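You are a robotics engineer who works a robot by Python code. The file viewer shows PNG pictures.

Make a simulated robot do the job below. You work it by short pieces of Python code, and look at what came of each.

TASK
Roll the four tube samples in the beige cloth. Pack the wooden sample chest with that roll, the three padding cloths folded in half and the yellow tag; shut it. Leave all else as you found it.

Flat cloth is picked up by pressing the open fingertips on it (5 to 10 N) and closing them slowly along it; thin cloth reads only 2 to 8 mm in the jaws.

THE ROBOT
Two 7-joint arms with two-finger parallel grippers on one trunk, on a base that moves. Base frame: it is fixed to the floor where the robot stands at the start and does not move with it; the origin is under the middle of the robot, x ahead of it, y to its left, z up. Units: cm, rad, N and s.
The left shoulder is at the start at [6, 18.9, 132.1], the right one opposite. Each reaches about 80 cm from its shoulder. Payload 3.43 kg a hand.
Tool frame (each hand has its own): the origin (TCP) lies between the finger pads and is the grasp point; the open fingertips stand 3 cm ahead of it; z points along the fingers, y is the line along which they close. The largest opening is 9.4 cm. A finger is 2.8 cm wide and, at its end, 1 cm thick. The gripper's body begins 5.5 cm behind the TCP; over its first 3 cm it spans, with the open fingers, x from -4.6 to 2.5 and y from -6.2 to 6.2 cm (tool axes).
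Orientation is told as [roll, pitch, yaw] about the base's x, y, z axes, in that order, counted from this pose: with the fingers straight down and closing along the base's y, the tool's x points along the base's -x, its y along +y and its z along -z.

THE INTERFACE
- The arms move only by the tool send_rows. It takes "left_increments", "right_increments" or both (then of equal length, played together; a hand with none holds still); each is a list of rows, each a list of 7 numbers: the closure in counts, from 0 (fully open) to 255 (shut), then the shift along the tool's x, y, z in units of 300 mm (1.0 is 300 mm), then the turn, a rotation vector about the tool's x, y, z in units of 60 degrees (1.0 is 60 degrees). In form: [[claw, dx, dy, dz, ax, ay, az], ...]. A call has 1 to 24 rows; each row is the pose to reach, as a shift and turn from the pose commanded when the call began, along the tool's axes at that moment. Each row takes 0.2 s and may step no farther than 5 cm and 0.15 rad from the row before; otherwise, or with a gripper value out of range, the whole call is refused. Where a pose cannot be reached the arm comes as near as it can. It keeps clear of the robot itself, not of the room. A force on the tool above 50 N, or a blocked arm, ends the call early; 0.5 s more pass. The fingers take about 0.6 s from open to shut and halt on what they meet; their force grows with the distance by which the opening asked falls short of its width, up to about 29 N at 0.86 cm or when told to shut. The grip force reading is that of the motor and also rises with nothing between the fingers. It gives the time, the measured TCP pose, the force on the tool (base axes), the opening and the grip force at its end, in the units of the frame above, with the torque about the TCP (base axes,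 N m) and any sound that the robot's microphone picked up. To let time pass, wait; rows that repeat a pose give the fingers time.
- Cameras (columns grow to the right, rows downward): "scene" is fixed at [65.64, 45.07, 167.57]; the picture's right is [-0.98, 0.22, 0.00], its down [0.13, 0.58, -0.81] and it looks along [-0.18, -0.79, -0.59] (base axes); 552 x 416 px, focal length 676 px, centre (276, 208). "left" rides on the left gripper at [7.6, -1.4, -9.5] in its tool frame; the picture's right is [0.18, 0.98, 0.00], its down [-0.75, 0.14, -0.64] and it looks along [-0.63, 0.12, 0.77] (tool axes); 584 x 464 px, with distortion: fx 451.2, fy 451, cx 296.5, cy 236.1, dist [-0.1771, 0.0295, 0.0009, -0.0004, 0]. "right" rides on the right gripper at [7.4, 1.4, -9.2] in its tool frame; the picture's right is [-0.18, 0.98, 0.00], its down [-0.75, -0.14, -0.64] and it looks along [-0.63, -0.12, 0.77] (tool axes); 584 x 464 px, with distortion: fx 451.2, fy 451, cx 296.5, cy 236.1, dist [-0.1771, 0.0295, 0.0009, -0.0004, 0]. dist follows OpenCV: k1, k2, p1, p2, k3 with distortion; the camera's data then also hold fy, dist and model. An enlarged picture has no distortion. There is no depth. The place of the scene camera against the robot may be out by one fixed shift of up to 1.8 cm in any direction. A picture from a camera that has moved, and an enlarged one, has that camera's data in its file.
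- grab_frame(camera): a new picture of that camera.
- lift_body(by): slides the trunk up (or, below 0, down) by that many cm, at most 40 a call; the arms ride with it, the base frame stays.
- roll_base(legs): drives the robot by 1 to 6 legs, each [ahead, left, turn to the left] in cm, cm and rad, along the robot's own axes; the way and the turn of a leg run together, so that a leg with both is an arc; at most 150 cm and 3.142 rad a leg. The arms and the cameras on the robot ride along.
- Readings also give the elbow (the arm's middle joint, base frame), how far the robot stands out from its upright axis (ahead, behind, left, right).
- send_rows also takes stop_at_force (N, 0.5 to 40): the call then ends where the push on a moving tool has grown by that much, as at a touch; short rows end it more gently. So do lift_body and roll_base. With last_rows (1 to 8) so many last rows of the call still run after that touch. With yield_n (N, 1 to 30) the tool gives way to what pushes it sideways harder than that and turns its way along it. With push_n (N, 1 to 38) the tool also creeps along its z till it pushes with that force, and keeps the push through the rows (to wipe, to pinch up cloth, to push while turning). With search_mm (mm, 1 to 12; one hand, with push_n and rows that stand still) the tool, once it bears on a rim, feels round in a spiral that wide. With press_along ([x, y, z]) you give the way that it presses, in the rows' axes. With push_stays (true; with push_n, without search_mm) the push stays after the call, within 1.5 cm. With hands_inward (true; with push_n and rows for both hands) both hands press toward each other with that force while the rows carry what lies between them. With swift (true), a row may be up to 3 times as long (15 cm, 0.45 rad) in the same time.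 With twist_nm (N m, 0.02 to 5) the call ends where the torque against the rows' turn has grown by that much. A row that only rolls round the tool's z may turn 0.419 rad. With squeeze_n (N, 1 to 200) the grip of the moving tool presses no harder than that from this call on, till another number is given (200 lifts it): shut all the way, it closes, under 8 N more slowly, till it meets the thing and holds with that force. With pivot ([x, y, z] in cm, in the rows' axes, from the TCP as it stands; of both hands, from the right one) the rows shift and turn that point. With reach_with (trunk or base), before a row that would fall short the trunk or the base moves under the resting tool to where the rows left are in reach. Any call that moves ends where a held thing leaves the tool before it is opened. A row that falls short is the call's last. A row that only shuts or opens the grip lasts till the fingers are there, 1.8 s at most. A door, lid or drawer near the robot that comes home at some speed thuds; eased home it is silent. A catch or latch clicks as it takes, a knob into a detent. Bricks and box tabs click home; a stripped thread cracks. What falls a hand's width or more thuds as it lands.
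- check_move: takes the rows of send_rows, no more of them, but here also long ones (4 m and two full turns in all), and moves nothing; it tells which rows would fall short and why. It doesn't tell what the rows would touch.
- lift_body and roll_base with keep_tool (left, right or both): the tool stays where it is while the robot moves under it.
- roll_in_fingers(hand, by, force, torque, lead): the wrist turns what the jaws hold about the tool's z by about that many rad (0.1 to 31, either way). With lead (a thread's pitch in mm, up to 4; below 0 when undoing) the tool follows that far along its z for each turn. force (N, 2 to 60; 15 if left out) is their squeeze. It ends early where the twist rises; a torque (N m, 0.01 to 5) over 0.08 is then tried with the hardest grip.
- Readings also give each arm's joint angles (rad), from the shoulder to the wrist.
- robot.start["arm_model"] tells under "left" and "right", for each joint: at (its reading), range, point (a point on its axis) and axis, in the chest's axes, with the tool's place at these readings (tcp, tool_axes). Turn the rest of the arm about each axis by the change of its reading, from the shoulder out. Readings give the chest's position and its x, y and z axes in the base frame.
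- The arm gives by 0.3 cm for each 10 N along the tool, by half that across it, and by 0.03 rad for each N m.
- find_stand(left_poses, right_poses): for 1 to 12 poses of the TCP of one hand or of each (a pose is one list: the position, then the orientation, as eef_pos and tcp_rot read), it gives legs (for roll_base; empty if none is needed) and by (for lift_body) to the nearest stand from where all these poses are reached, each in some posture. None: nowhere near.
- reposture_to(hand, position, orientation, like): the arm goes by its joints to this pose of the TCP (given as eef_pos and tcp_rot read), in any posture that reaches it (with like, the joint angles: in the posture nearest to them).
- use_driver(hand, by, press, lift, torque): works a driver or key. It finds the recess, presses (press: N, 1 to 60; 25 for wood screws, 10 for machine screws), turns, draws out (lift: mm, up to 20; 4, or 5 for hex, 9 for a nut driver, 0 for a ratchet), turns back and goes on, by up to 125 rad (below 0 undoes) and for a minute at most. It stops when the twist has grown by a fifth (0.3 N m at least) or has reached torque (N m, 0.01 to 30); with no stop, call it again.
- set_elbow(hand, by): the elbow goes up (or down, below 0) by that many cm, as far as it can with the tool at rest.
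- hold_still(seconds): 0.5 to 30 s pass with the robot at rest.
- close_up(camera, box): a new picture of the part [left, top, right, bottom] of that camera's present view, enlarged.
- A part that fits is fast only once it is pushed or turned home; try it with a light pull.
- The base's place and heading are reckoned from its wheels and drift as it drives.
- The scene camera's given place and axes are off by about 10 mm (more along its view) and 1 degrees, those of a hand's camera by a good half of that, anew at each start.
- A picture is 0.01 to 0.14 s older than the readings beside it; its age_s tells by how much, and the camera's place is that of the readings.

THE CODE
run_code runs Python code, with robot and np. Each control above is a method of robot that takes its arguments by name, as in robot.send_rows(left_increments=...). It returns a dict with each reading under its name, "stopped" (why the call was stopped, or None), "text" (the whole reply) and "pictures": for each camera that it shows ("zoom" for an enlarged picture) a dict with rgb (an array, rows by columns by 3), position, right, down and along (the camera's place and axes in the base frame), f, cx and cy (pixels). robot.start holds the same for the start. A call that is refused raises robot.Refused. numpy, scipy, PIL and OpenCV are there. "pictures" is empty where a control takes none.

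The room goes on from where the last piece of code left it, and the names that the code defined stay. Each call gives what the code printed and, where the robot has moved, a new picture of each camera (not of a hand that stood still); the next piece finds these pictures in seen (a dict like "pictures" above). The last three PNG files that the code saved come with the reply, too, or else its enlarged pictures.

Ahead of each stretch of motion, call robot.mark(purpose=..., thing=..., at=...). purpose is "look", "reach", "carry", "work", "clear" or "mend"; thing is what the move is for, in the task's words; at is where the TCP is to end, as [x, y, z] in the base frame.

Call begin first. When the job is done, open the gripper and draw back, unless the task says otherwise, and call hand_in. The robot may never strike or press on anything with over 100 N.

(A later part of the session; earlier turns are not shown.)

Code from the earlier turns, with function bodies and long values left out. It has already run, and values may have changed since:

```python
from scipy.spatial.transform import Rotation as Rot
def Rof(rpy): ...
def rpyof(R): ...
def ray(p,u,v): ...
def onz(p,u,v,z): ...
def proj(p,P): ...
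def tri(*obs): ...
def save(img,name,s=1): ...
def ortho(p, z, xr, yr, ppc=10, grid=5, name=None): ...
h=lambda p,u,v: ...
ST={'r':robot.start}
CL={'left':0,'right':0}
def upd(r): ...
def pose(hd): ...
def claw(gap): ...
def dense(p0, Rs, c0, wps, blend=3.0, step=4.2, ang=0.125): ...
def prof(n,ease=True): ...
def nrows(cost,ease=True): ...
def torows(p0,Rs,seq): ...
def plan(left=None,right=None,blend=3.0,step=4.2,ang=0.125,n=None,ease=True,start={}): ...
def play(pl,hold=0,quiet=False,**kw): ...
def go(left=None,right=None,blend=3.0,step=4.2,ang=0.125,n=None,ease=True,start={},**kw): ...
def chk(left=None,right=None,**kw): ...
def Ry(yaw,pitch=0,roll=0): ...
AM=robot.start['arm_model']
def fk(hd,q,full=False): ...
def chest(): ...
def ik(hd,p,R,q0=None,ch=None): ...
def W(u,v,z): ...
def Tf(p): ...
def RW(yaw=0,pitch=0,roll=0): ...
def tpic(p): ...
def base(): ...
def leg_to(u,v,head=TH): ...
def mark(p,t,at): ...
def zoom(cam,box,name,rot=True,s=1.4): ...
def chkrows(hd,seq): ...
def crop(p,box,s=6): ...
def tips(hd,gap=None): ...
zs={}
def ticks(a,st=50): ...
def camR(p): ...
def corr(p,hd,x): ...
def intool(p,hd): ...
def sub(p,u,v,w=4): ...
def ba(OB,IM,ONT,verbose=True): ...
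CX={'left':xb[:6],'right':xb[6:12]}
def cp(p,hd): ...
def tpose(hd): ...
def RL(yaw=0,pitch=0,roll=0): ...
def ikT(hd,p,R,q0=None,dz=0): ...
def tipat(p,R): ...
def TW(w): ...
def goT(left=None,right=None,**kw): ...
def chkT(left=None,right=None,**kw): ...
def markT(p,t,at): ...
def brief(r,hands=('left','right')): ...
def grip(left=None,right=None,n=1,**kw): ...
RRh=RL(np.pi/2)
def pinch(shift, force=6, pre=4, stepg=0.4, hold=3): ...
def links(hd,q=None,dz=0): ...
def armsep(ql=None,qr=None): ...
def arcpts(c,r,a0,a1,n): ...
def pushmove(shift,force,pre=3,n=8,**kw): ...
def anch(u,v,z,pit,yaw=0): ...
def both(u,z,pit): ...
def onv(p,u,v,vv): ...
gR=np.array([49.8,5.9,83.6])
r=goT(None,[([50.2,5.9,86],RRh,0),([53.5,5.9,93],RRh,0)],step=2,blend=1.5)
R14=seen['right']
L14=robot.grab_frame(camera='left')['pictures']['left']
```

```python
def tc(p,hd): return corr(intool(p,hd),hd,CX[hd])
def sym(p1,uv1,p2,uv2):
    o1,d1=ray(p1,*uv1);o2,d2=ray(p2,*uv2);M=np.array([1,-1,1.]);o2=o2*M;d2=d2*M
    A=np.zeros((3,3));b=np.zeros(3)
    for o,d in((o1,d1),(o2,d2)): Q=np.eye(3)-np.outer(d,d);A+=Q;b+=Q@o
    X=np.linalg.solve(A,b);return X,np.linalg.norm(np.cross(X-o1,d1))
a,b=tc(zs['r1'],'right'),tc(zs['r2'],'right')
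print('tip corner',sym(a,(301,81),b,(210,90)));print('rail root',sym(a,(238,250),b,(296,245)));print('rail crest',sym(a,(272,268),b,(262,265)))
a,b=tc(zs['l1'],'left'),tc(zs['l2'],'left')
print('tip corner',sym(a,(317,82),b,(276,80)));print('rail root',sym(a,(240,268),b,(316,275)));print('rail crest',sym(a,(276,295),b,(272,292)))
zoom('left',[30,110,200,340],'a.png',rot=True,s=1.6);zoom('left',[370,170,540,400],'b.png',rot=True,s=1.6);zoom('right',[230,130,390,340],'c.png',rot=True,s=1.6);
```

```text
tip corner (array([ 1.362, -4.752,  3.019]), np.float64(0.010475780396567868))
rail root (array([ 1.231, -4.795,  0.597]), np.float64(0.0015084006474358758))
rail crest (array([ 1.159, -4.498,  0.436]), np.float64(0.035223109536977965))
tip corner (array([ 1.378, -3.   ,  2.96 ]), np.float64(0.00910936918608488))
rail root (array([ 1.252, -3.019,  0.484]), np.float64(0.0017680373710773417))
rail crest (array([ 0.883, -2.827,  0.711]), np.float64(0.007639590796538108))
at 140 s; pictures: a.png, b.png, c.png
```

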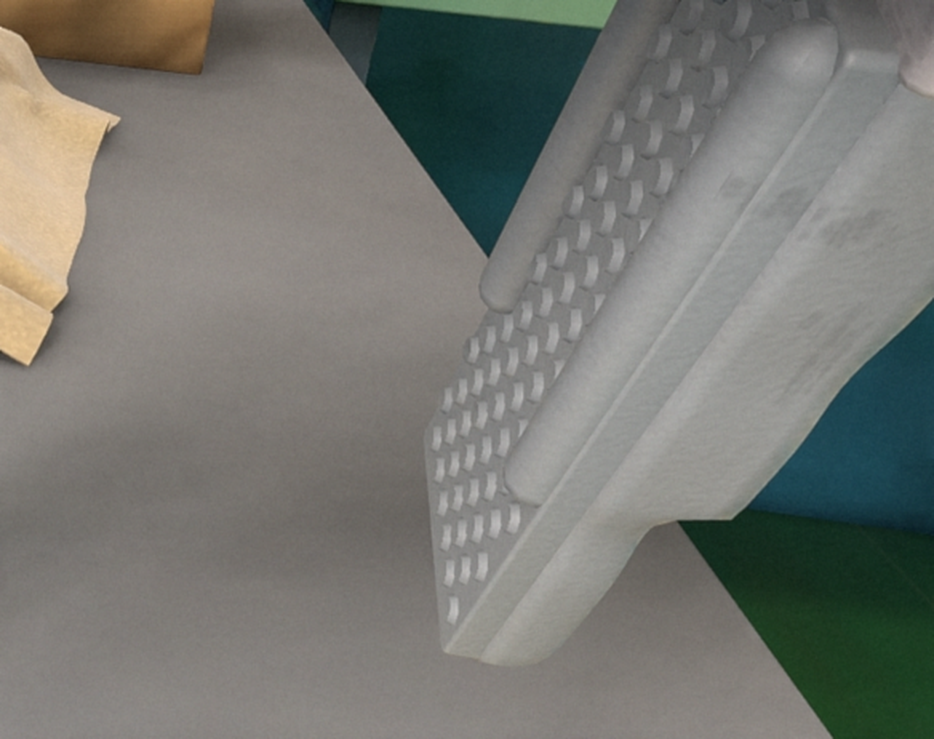

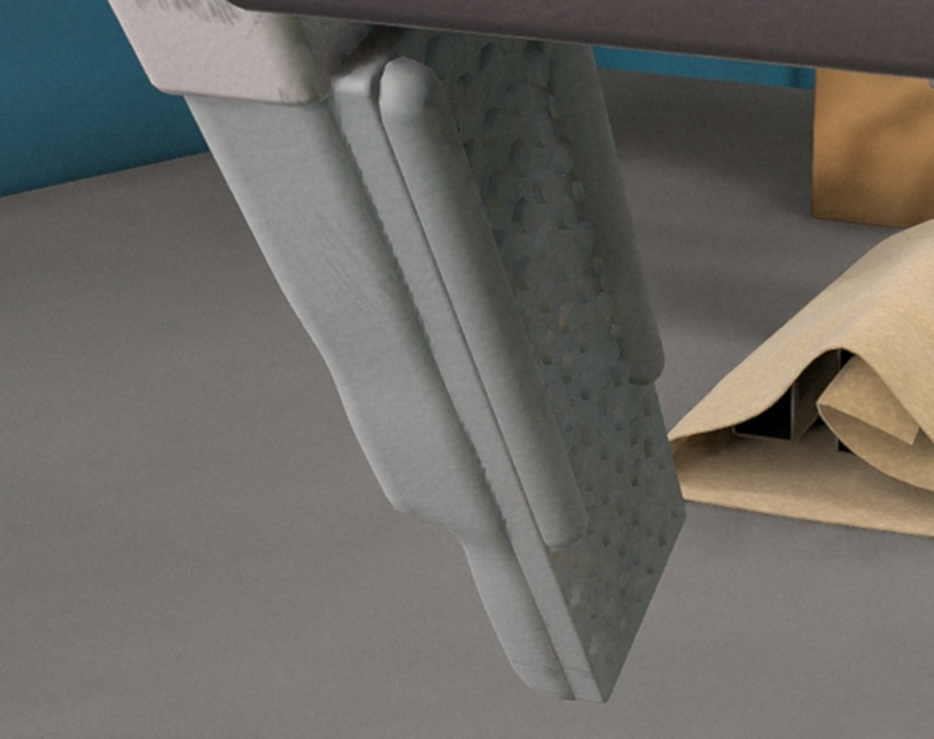

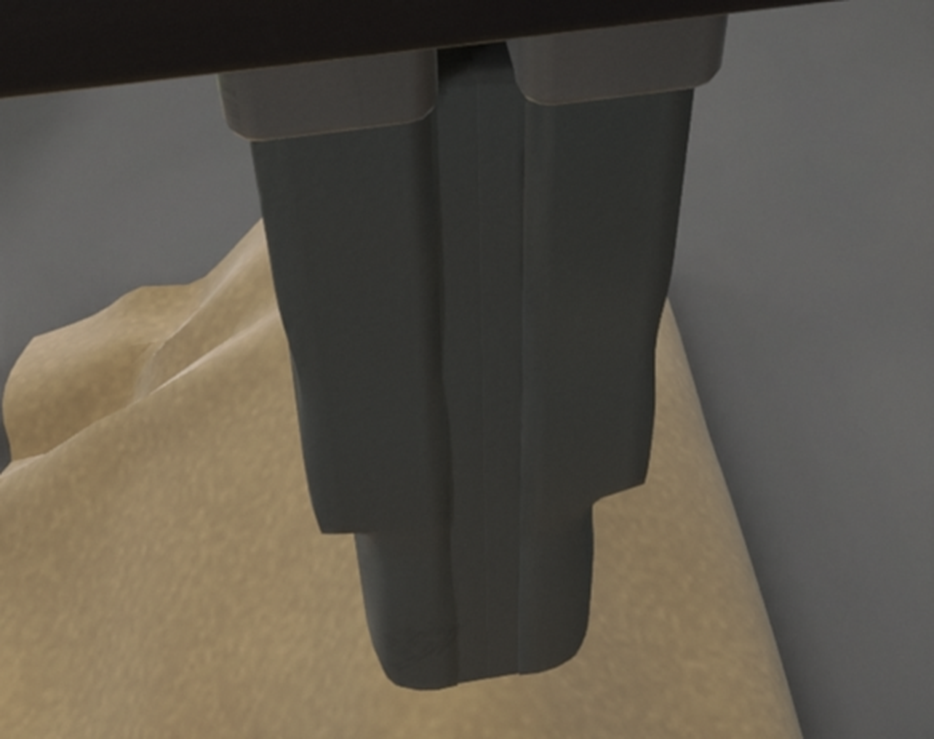

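```python
z7=robot.close_up(camera='left',box=[215,225,405,335])['pictures']['zoom'];H,Wd=z7['rgb'].shape[:2];c=cp(z7,'left')
def un(x,y,s=2,H=462,Wd=584): return Wd-1-((x+.5)/s-.5),H-1-((y+.5)/s-.5)
for n,(x,y) in dict(far_bl=(183,540),far_br=(310,557),far_tr=(312,437),mid_bl=(393,577),top_l=(402,367)).items(): print(n,onz(c,*un(x,y),80.25).round(1),onv(c,*un(x,y),14.6).round(1))
for n,(x,y) in dict(farbend=(55,552),farbot=(85,670),peak=(395,360),nearbot=(740,762),nearbend=(772,720),hemfold=(358,475),hemend=(550,557),corner=(943,802)).items(): print(n,onz(c,*un(x,y),80.2).round(1),onv(c,*un(x,y),19.0).round(1))
```

```text
far_bl [58.6 14.2 80.2] [58.5 14.6 80.4]
far_br [56.8 14.2 80.2] [56.7 14.6 80.4]
far_tr [58.2  9.1 80.2] [56.7 14.6 82.2]
mid_bl [55.5 14.5 80.2] [55.4 14.6 80.3]
top_l [57.8  5.  80.2] [55.4 14.6 83.4]
farbend [60.2 15.2 80.2] [58.7 19.  81.8]
farbot [58.4 18.9 80.2] [58.3 19.  80.2]
peak [58.   4.5 80.2] [54.4 19.  84.9]
nearbot [49.9 18.9 80.2] [49.9 19.  80.3]
nearbend [49.7 17.5 80.2] [49.5 19.  80.9]
hemfold [57.1 10.5 80.2] [54.9 19.  83.4]
hemend [53.5 12.8 80.2] [52.4 19.  82.6]
corner [47.3 19.2 80.2] [47.3 19.  80.1]
at 140 s; pictures: 172_zoom.png
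```

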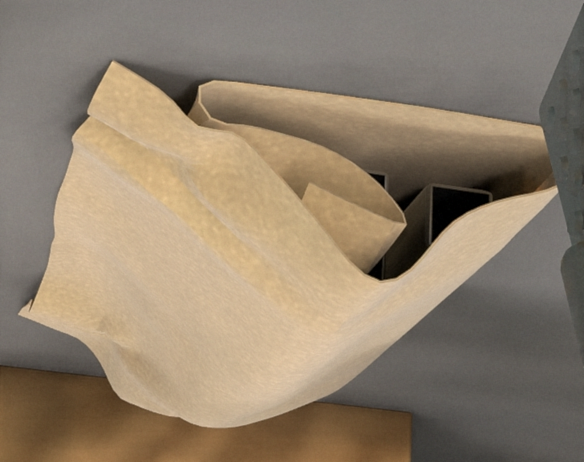

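```python
p,Rl=tpose('left');q,Rq_=tpose('right');Rp=RL(0,-.4);G=3.2
al=anch(44.5,15.5,84,-.4);ar=anch(44,-4.5,84,-.4)
lw=[([46,30,93],RL(-.9,-.35),6),(al[0]+[0,2,3],RL(-.2,-.4),G),(al[0],Rp,G)]
rw=[([50,1,95],RL(.9,-.1),2),(ar[0]+[1,0,3],RL(.2,-.35),G),(ar[0],Rp,G)]
chkT(lw,rw,ang=.13)
markT('mend','beige cloth',al[0])
r=goT(lw,rw,ang=.13);print(armsep())
```

```text
15 every row is in reach
t 144.6 stopped: None
  left T [44.56 15.46 87.25] [ 0.002 -0.401 -0.001] F [-0.  -0.1  0.4] gap 3.09 g 0.0 q [-0.34  0.28  1.69  0.71  2.13 -0.15 -1.83]
  right T [44.11 -4.47 87.29] [-0.002 -0.401  0.006] F [-0.3  0.2  0.7] gap 3.09 g 0.1 q [-0.23  0.35  1.42  1.08  0.71 -0.14 -0.5 ]
(np.float64(19.9), array([ 37.,  16., 106.]), array([ 36.,  -4., 106.]))
at 145 s; pictures: scene, right, left
```

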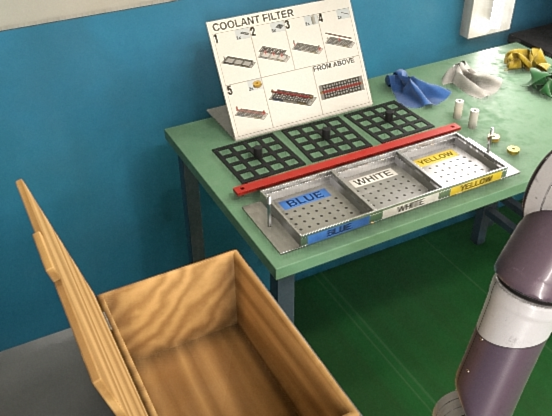

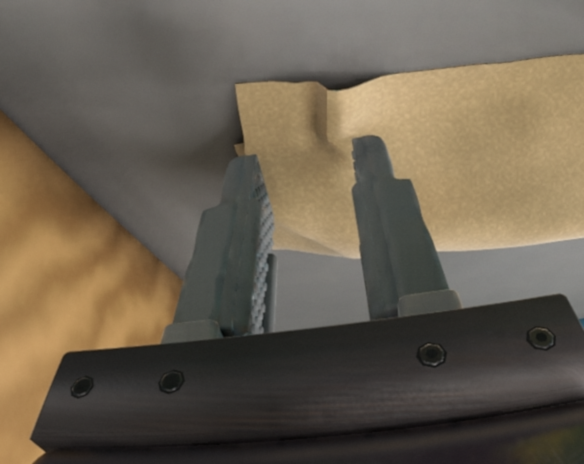

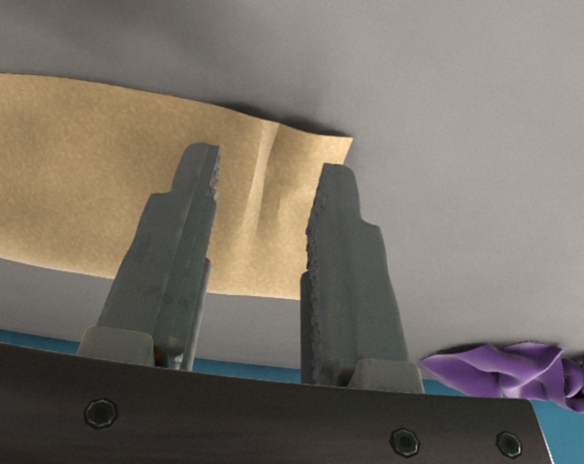

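```python
cl=cp(seen['left'],'left');cr=cp(seen['right'],'right')
print('L',[onz(cl,u,v,z).round(2) for u,v,z in [(353,138,80.25),(310,133,80.3),(272,121,81.1),(205,103,80.3),(20,74,80.25)]])
print('R',[onz(cr,u,v,z).round(2) for u,v,z in [(235,84,80.2),(315,81,80.2),(329,91,80.9),(390,74,80.1),(580,54,80.1)]])
print(tri((cl,272,121),(cp(L14,'left'),489/2,487/2)), tri((cl,353,138),(cp(L14,'left'),502/2,451/2)), tri((cr,235,84),(cp(L14,'left'),443/2,613/2)))
zoom('left',[190,90,370,230],'a.png',rot=True,s=1.3);zoom('right',[220,50,400,190],'b.png',rot=True,s=1.3);
```

```text
L [array([47.31, 18.95, 80.25]), array([47.4 , 17.16, 80.3 ]), array([46.15, 15.52, 81.1 ]), array([46.62, 12.89, 80.3 ]), array([46.33,  5.47, 80.25])]
R [array([44.33, -6.92, 80.2 ]), array([44.92, -3.82, 80.2 ]), array([44.89, -3.34, 80.9 ]), array([45.27, -0.82, 80.1 ]), array([45.36,  7.29, 80.1 ])]
(array([47.058, 15.566, 80.269]), [0.02, 0.02]) (array([47.341, 18.968, 80.19 ]), [0.02, 0.02]) (array([45.159, -7.161, 79.586]), [0.2, 0.2])
at 145 s; pictures: a.png, b.png
```

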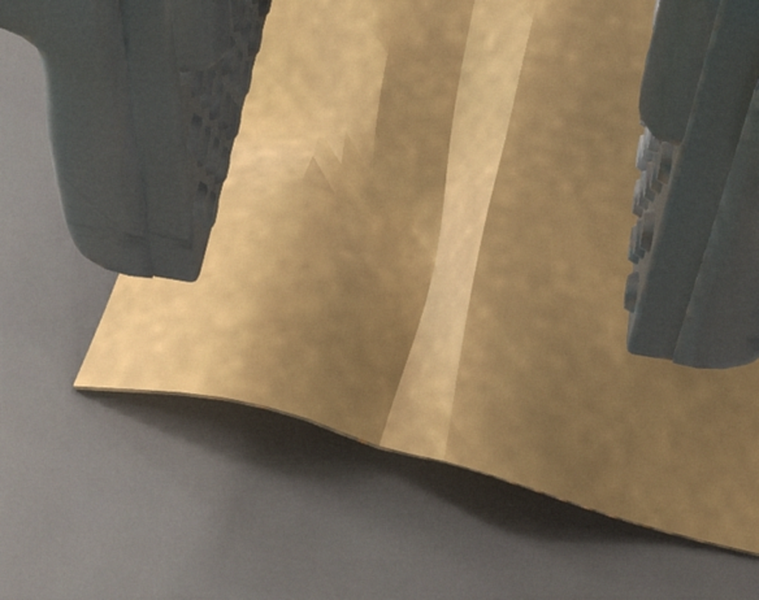

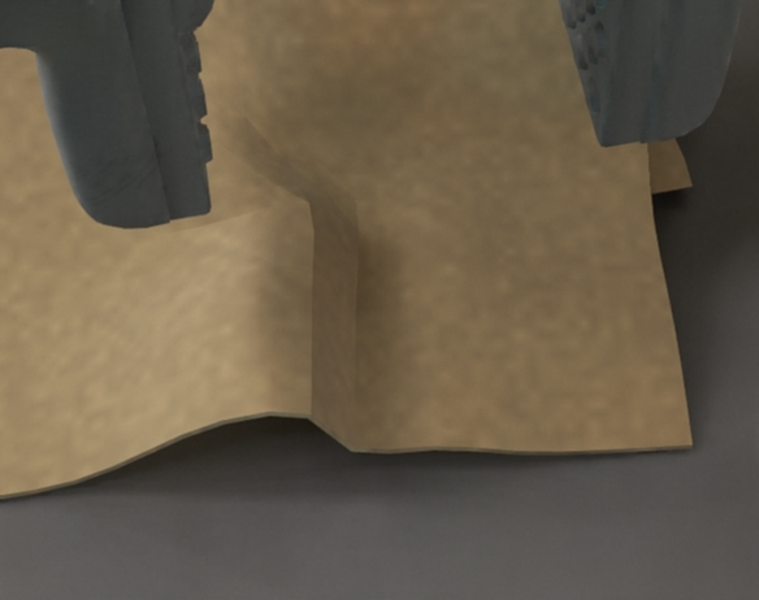

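```python
def pinch(shift,force=6,pre=4,stepg=.4,hold=2):
    gs={hd:ST['r'][hd+'_finger_gap'] for hd in shift};n=int(np.ceil(max(gs.values())/stepg));n=min(n,24-pre-hold);a={}
    for hd,sv in shift.items():
        p,R=tpose(hd);d=R.T@np.array(sv,float)/30;c0=CL[hd];rows=[[c0,0,0,0,0,0,0]]*pre
        for i in range(1,n+1): rows.append([c0+(255-c0)*i/n,*map(float,d*i/n),0,0,0])
        rows+=[rows[-1]]*hold;a[hd+'_increments']=rows;CL[hd]=255.
    r=upd(robot.send_rows(**a,push_n=force,press_along=[float(x) for x in R.T@[0,0,-1.]]));brief(r,list(shift));return r
al=anch(47.4,15.7,80.8,-.5);ar=anch(45.5,-3.8,80.6,-.5)
markT('mend','beige cloth',al[0])
r=goT([(al[0],al[1],G)],[(ar[0],ar[1],G)],step=2)
r=pinch({'left':[0,-1.3,0],'right':[0,1.3,0]})
```

```text
t 145.9 stopped: None
  left T [47.17 15.74 84.06] [-0.002 -0.499  0.001] F [-0.5  0.3  0. ] gap 3.09 g 0.1 q [-0.32  0.48  1.65  0.57  1.28 -0.15 -1.  ]
  right T [45.3  -3.77 83.97] [ 0.001 -0.494 -0.005] F [-0.2  0.3  0.8] gap 3.09 g 0.0 q [-0.25  0.48  1.49  0.92  0.52 -0.25 -0.27]
t 148.9 stopped: None
  left T [47.22 14.44 83.63] [ 0.001 -0.503 -0.001] F [0.6 1.4 5.4] gap 0.31 g 5.2 q [-0.36  0.53  1.61  0.57  1.31 -0.17 -0.99]
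  right T [45.32 -2.55 83.2 ] [ 0.004 -0.502 -0.006] F [-0.4 -0.7  6. ] gap 0.2 g 3.5 q [-0.29  0.53  1.46  0.9   0.55 -0.27 -0.27]
at 149 s; pictures: scene, right, left
```

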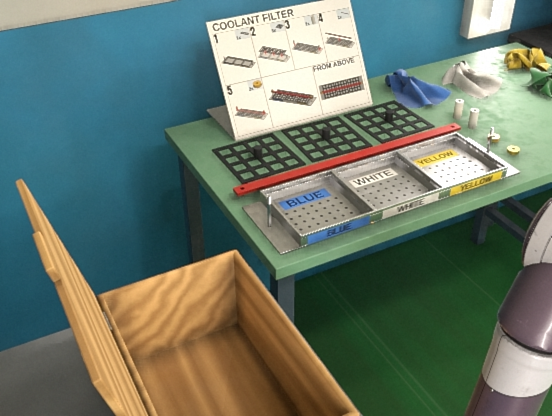

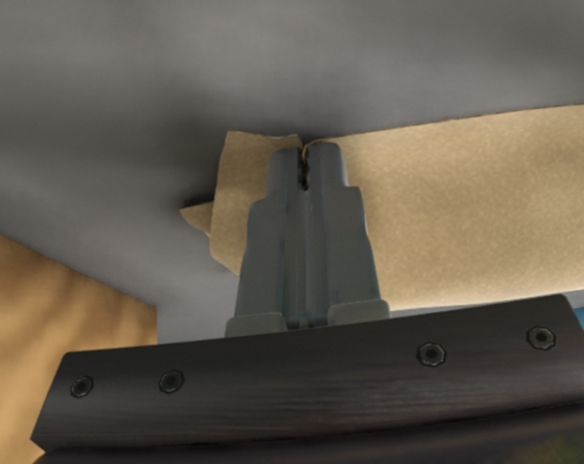

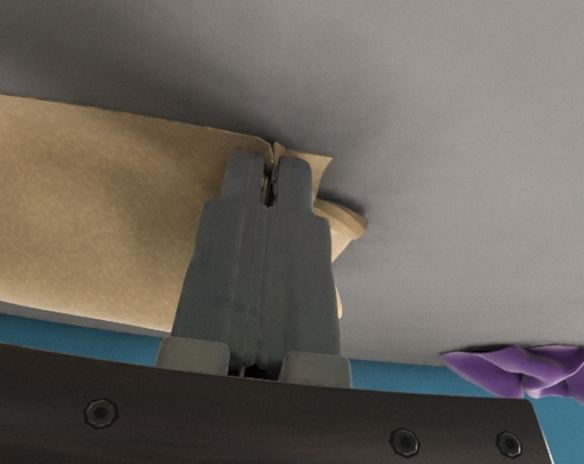

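```python
def both2(u,z,pit,du=1.3): return anch(u,14.4,z,pit),anch(u-du,-2.5,z-.35,pit)
P1=[both2(47.8,83.5,-.5,1.8),both2(50,87.5,-.45,1.6),both2(53,89.3,-.35)]
r=goT([x[0] for x in P1],[x[1] for x in P1],step=1.8,blend=1)
```

```text
t 151.3 stopped: None
  left T [53.26 14.44 92.35] [-0.002 -0.342 -0.003] F [-0.2  0.1 -0.1] gap 0.31 g 5.2 q [-0.28  1.07 -0.05  1.75  2.05 -0.1  -1.79]
  right T [51.99 -2.5  91.97] [ 0.    -0.346 -0.003] F [-0.2  0.3  0.7] gap 0.2 g 3.2 q [-0.22  0.97  0.1   1.76  1.25 -0.08 -1.03]
at 151 s; pictures: scene, right, left
```

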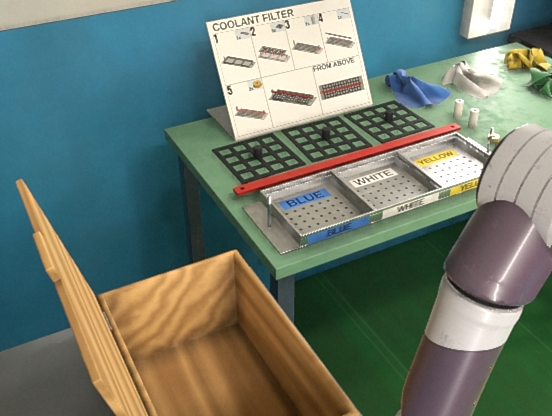

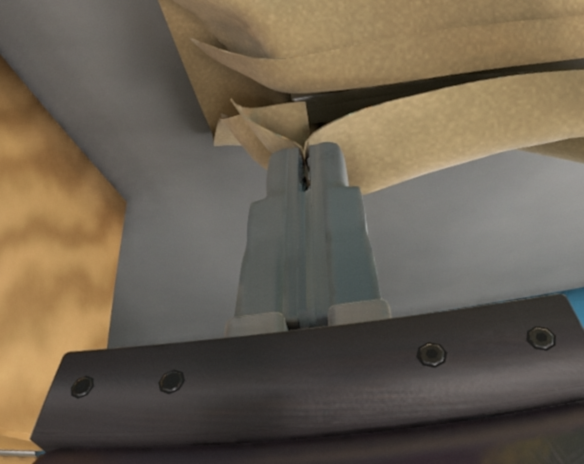

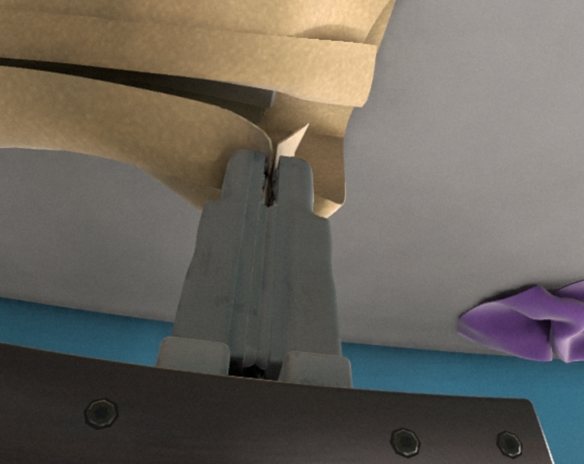

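```python
r=upd(robot.roll_base(legs=[[15,0,0]]));brief(r);print(Tf([*base()[:2],0]),base()[2])
P2=[both2(70.3,86.8,-.2),both2(71.8,84,-.05)]
chkT([x[0] for x in P2],[x[1] for x in P2],step=1.6)
```

```text
t 153.5 stopped: None
  left T [67.87 14.6  92.39] [-0.002 -0.342 -0.   ] F [-0.7 -0.1 -0.2] gap 0.31 g 4.7 q [-0.28  1.06 -0.05  1.75  2.04 -0.1  -1.78]
  right T [66.63 -2.21 92.03] [ 0.    -0.346 -0.001] F [-0.1  0.3  0.5] gap 0.2 g 3.2 q [-0.23  0.97  0.09  1.76  1.26 -0.08 -1.03]
[13.971  7.62   0.   ] 0.262
6 left hand would fall short: row 3, 4, 5, 6 (row 3: joint 3, 5 at its end (1 is at the shoulder); short by 0.9 cm and 0.052 rad; another posture of the arm reaches the last pose; with reach_with the robot looks for a place from which the rows are in reach)
right hand would fall short: row 3, 4, 5, 6 (row 3: joint 5 at its end (1 is at the shoulder); short by 1.0 cm and 0.035 rad; another posture of the arm reaches the last pose; with reach_with the robot looks for a place from which the rows are in reach)
at 154 s; pictures: scene, right, left
```

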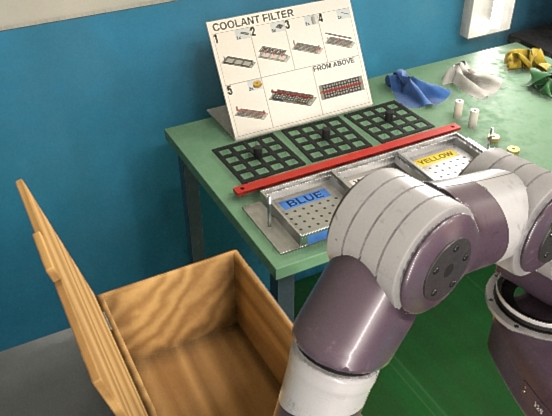

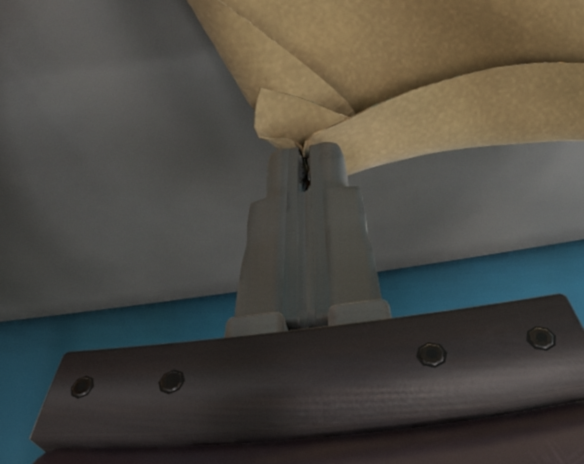

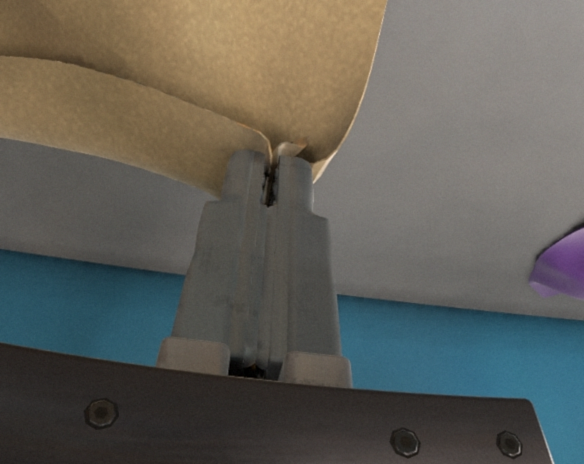

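```python
def both2(u,z,pit,du=1.3): return anch(u,14.6,z,pit),anch(u-du,-2.2,z-.35,pit)
P2=[both2(70.6,87.0,-.33)]
chkT([x[0] for x in P2],[x[1] for x in P2],step=1.6)
r=goT([x[0] for x in P2],[x[1] for x in P2],step=1.6)
r=grip(4,4)
```

```text
4 every row is in reach
t 154.8 stopped: None
  left T [70.87 14.62 90.23] [ 0.003 -0.333 -0.001] F [-1.3 -0.6 -0.4] gap 0.31 g 5.4 q [-0.26  1.26 -0.18  1.61  2.51 -0.15 -2.27]
  right T [69.62 -2.24 89.93] [ 0.005 -0.34  -0.004] F [-0.5  0.1  0.6] gap 0.2 g 3.2 q [-0.21  1.25 -0.21  1.74  1.92 -0.07 -1.72]
t 155.8 stopped: None
  left T [70.96 14.67 90.26] [ 0.002 -0.333 -0.001] F [-0.4  0.2  0. ] gap 4.01 g 0.0 q [-0.26  1.26 -0.18  1.61  2.53 -0.15 -2.3 ]
  right T [69.61 -2.23 89.86] [-0.    -0.332 -0.003] F [-0.3  0.2  0.6] gap 4.01 g 0.1 q [-0.21  1.26 -0.21  1.73  2.09 -0.08 -1.89]
at 156 s; pictures: scene, right, left
```

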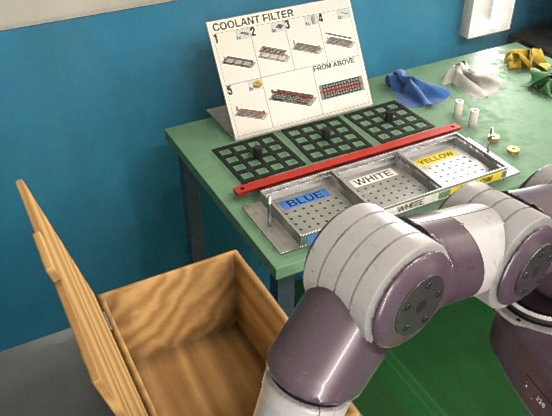

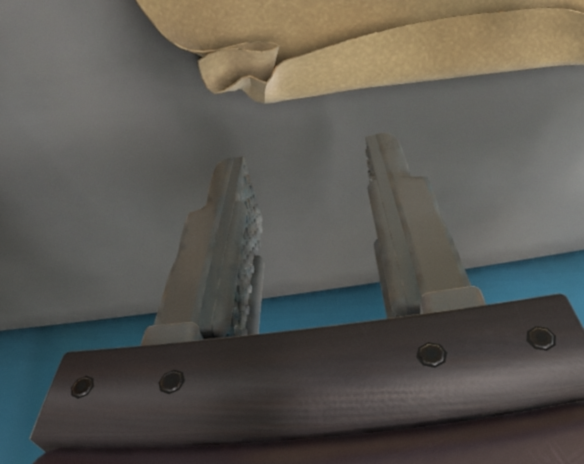

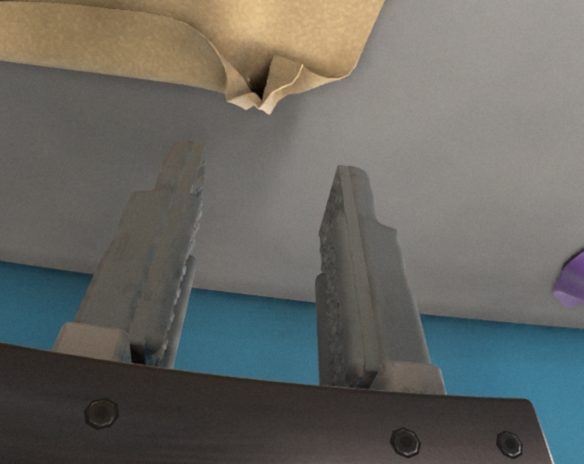

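```python
L15=seen['left'];R15=seen['right']
zoom('left',[130,0,390,140],'a.png',rot=True,s=1.6);zoom('right',[150,0,410,140],'b.png',rot=True,s=1.6);
save(np.hstack([ortho(cp(L15,'left'),81,(60,80),(2,24),22,2.5),ortho(cp(R15,'right'),81,(60,80),(-12,10),22,2.5)]),'c.png')
```

```text
at 156 s; pictures: a.png, b.png, c.png
```

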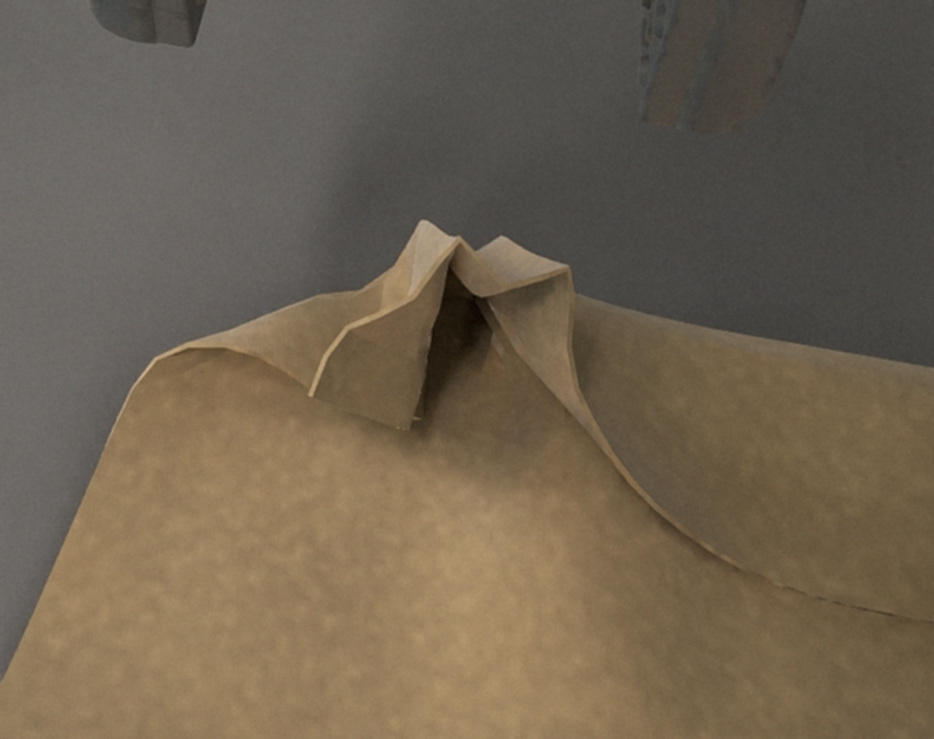

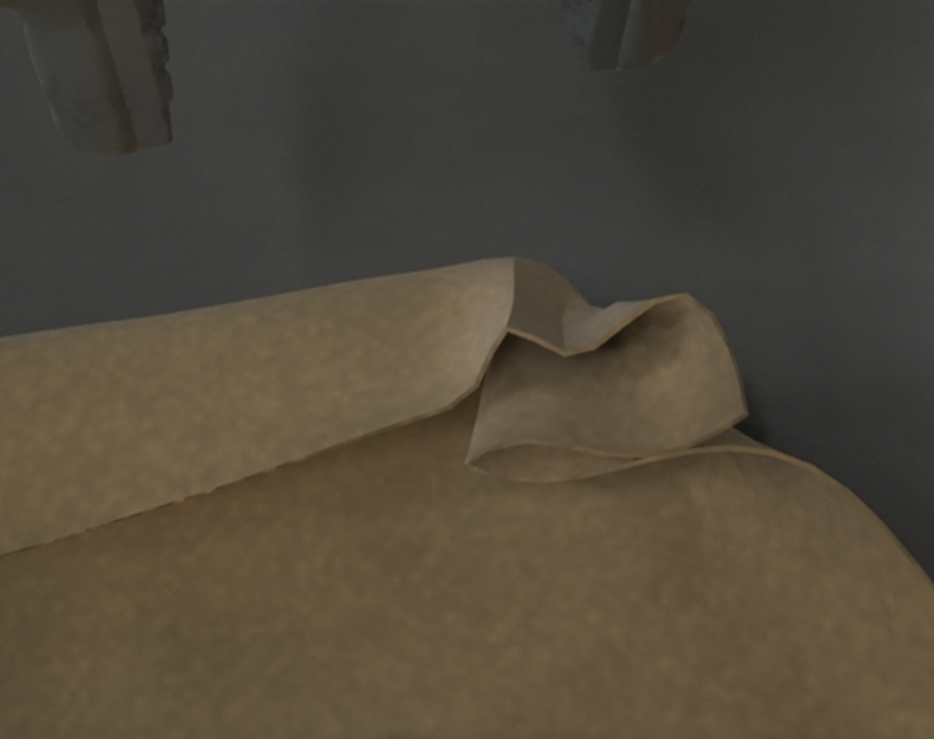

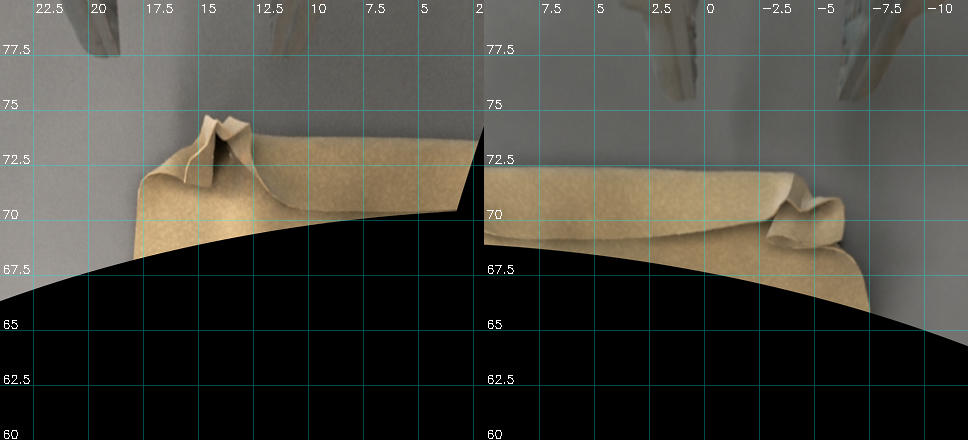

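```python
def plane(hd,p,R):
    c,A=chest();sh=Tf(c+A@np.array(AM[hd]['point'][1]));w=np.array(p)-20.5*R[:,2];return np.arctan2(w[1]-sh[1],w[0]-sh[0])
def inplane(hd,p,pit):
    y=0
    for _ in range(6): y=plane(hd,p,RL(y,pit))
    return y
pl_=np.array([51,14.5,96.]);pr_=np.array([50.3,-2.4,96.])
yl=inplane('left',pl_,-.25);yr=inplane('right',pr_,-.25);print(yl,yr)
lw=[([60,14.6,95],RL(-.15,-.35),6),(pl_,RL(yl,-.25),9.4)];rw=[([59,-2.3,95],RL(.1,-.35),6),(pr_,RL(yr,-.25),9.4)]
chkT(lw,rw)
markT('mend','tube samples',pl_)
r=goT(lw,rw);print(armsep())
```

```text
-0.3624030670432132 0.2957728794648903
7 every row is in reach
t 157.9 stopped: None
  left T [50.9  14.5  96.04] [ 0.    -0.25  -0.361] F [0.2 0.1 0.1] gap 9.38 g 0.1 q [-0.37  0.16  0.88  1.85  1.62  0.   -1.62]
  right T [50.21 -2.55 95.98] [ 0.002 -0.251  0.295] F [-0.4  0.   0.6] gap 9.38 g 0.1 q [-0.28  0.03  1.02  1.83  1.19  0.   -1.2 ]
(np.float64(17.0), array([51., 15., 96.]), array([50., -2., 96.]))
at 158 s; pictures: scene, right, left
```

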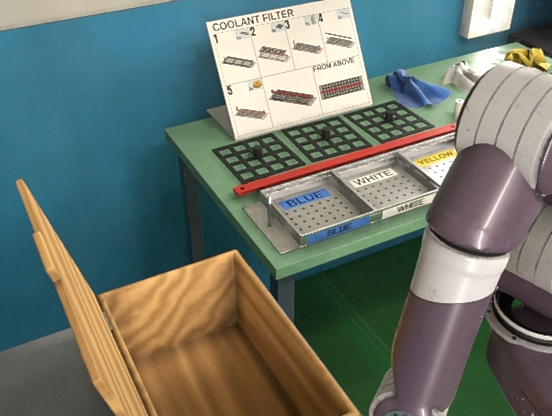

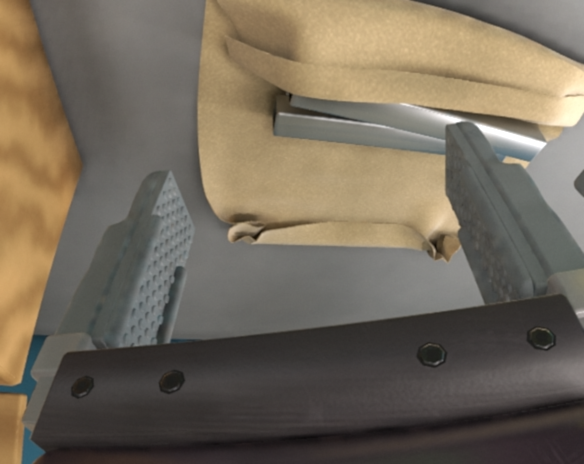

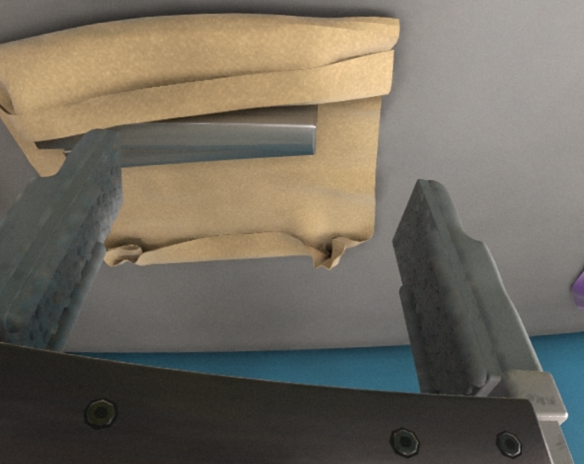

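```python
L16=seen['left'];R16=seen['right']
save(np.hstack([ortho(cp(L16,'left'),82.3,(44,78),(-12,24),18,2.5),ortho(cp(R16,'right'),82.0,(44,78),(-12,24),18,2.5)]),'c.png')
zoom('left',[0,0,420,280],'a.png',rot=True,s=2);zoom('right',[180,0,584,280],'b.png',rot=True,s=2);
```

```text
at 158 s; pictures: c.png, a.png, b.png
```

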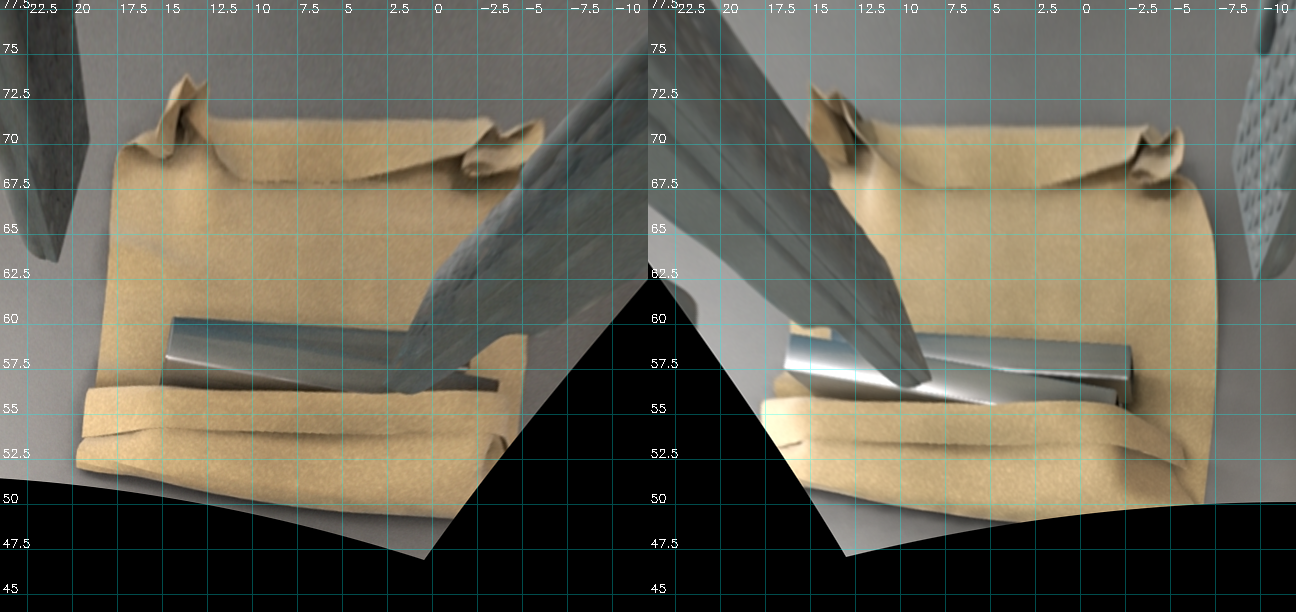

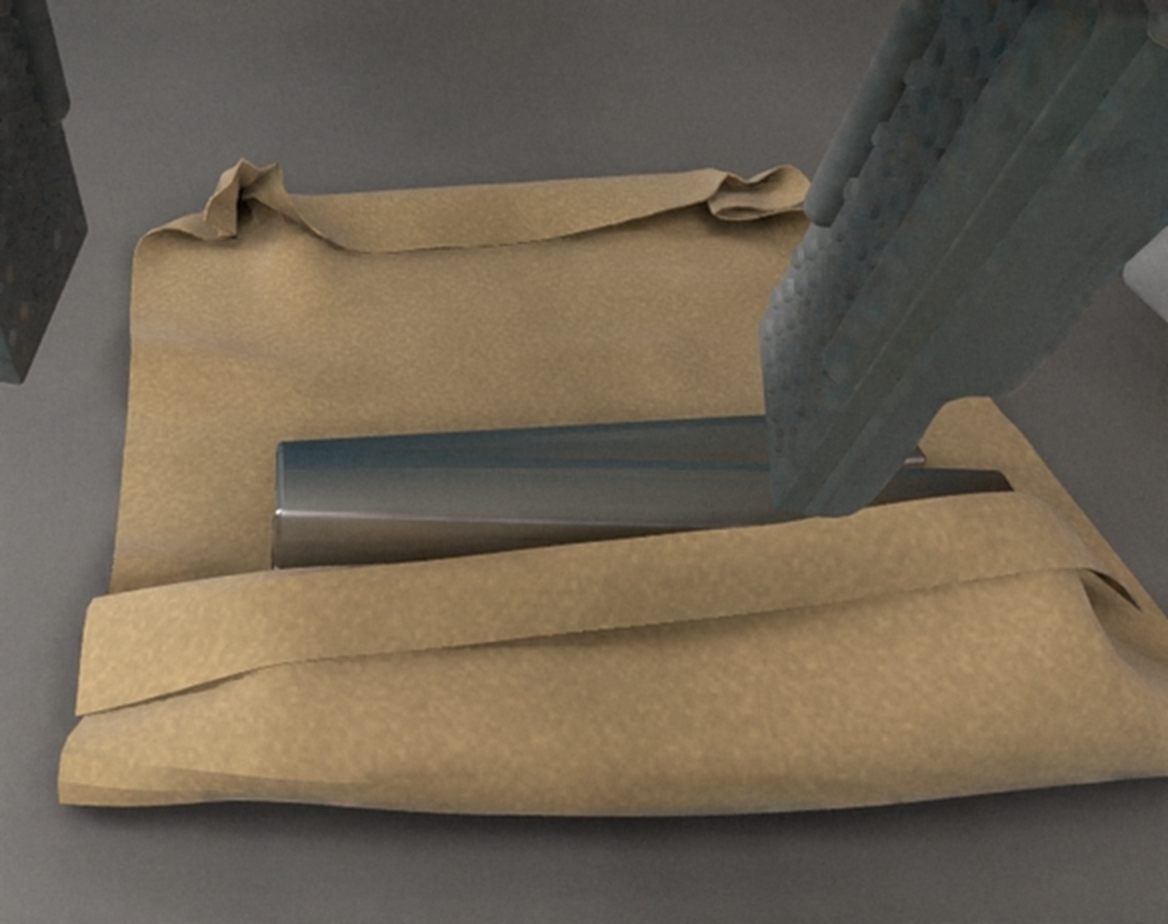

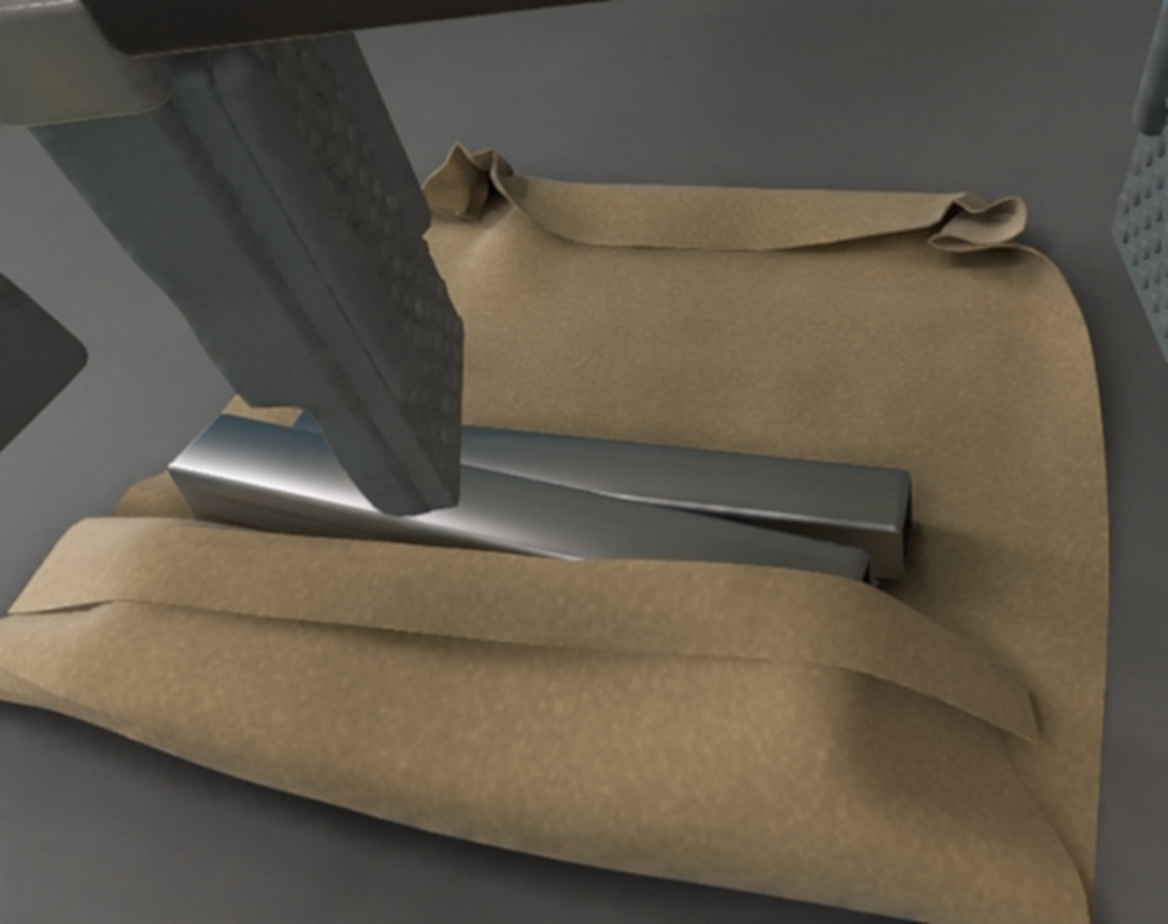

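```python
zl=cp(robot.close_up(camera='left',box=[0,0,420,280])['pictures']['zoom'],'left');zr=cp(robot.close_up(camera='right',box=[180,0,584,280])['pictures']['zoom'],'right')
for n,(a,b_) in dict(D_L_near=((277,513),(170,468)),D_L_far=((279,442),(222,415)),D_R_far=((1000,472),(866,552)),far_R_near=((922,458),(897,528)),flapbox=((1078,578),(850,668)),hemR=((1140,608),(1035,740)),hemL=((77,714),(10,612)),hemfoldL=((92,600),(75,521)),ridgeL=((243,160),(459,145)),cornerR=((710,204),(931,243)),ridgeR=((712,171),(968,194))).items():
    X,e=tri((zl,*un(*a)),(zr,*un(*b_)));print(n,X.round(1),e)
save(np.zeros((8,8,3)),'a.png')
```

```text
D_L_near [56.6 15.  83.6] [0.35, 0.35]
D_L_far [58.4 14.7 83.8] [0.45, 0.45]
D_R_far [55.4 -2.2 83.6] [0.31, 0.31]
far_R_near [57.8 -2.6 81.5] [0.3, 0.3]
flapbox [52.7 -2.1 83.4] [0.22, 0.22]
hemR [53.3 -5.9 80.5] [0.33, 0.33]
hemL [54.7 19.6 80.1] [0.36, 0.36]
hemfoldL [57.  19.2 80.8] [0.37, 0.37]
ridgeL [71.6 13.9 83.4] [0.28, 0.28]
cornerR [70.1 -2.7 81.1] [0.47, 0.47]
ridgeR [72.4 -3.8 81.2] [0.23, 0.23]
at 158 s; pictures: a.png
```

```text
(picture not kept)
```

```python
def Ryv(phi): return Rot.from_euler('y',phi).as_matrix()
Rs_=RL(-np.pi/2-.04)
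def fromfar(F,phi,gap=9.4):
    R=Ryv(phi)@Rs_;return (np.array(F,float)-3*R[:,2]-gap/2*R[:,1],R,gap)
lw=[([53,14.5,96],RL(-.7,-.1),9.4),([56,13.5,94],RL(-1.4),9.4),fromfar([61.3,13.2,87],.25),fromfar([61.3,13.2,80.9],.25)]
rw=[([52,-6,98],RL(.6,-.1),9.4),([54,-9,97],RRh,9.4)]
chkT(lw,rw,step=3,blend=1.5)
```

```text
15 every row is in reach
at 158 s; pictures: scene
```

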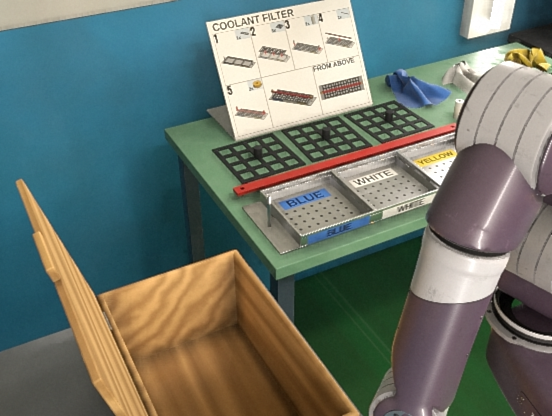

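```python
markT('mend','tube samples',lw[-1][0])
r=goT(lw,rw,step=3,blend=1.5);print(armsep())
zoom('right',[150,20,430,300],'a.png',rot=True,s=1.6);
```

```text
t 162.1 stopped: None
  left T [57.49 13.35 84.91] [-0.255 -0.01  -1.609] F [-0.5 -0.1 -0.1] gap 9.38 g 0.1 q [-0.3   1.13  0.19  1.41  0.12  0.65 -1.42]
  right T [54.03 -8.95 97.06] [0.007 0.004 1.571] F [0.  0.1 0.5] gap 9.38 g 0.0 q [-0.07  0.66  0.09  2.11 -0.01  0.28 -1.48]
(np.float64(23.2), array([60., 13., 96.]), array([54., -9., 97.]))
at 162 s; pictures: scene, right, left, a.png
```

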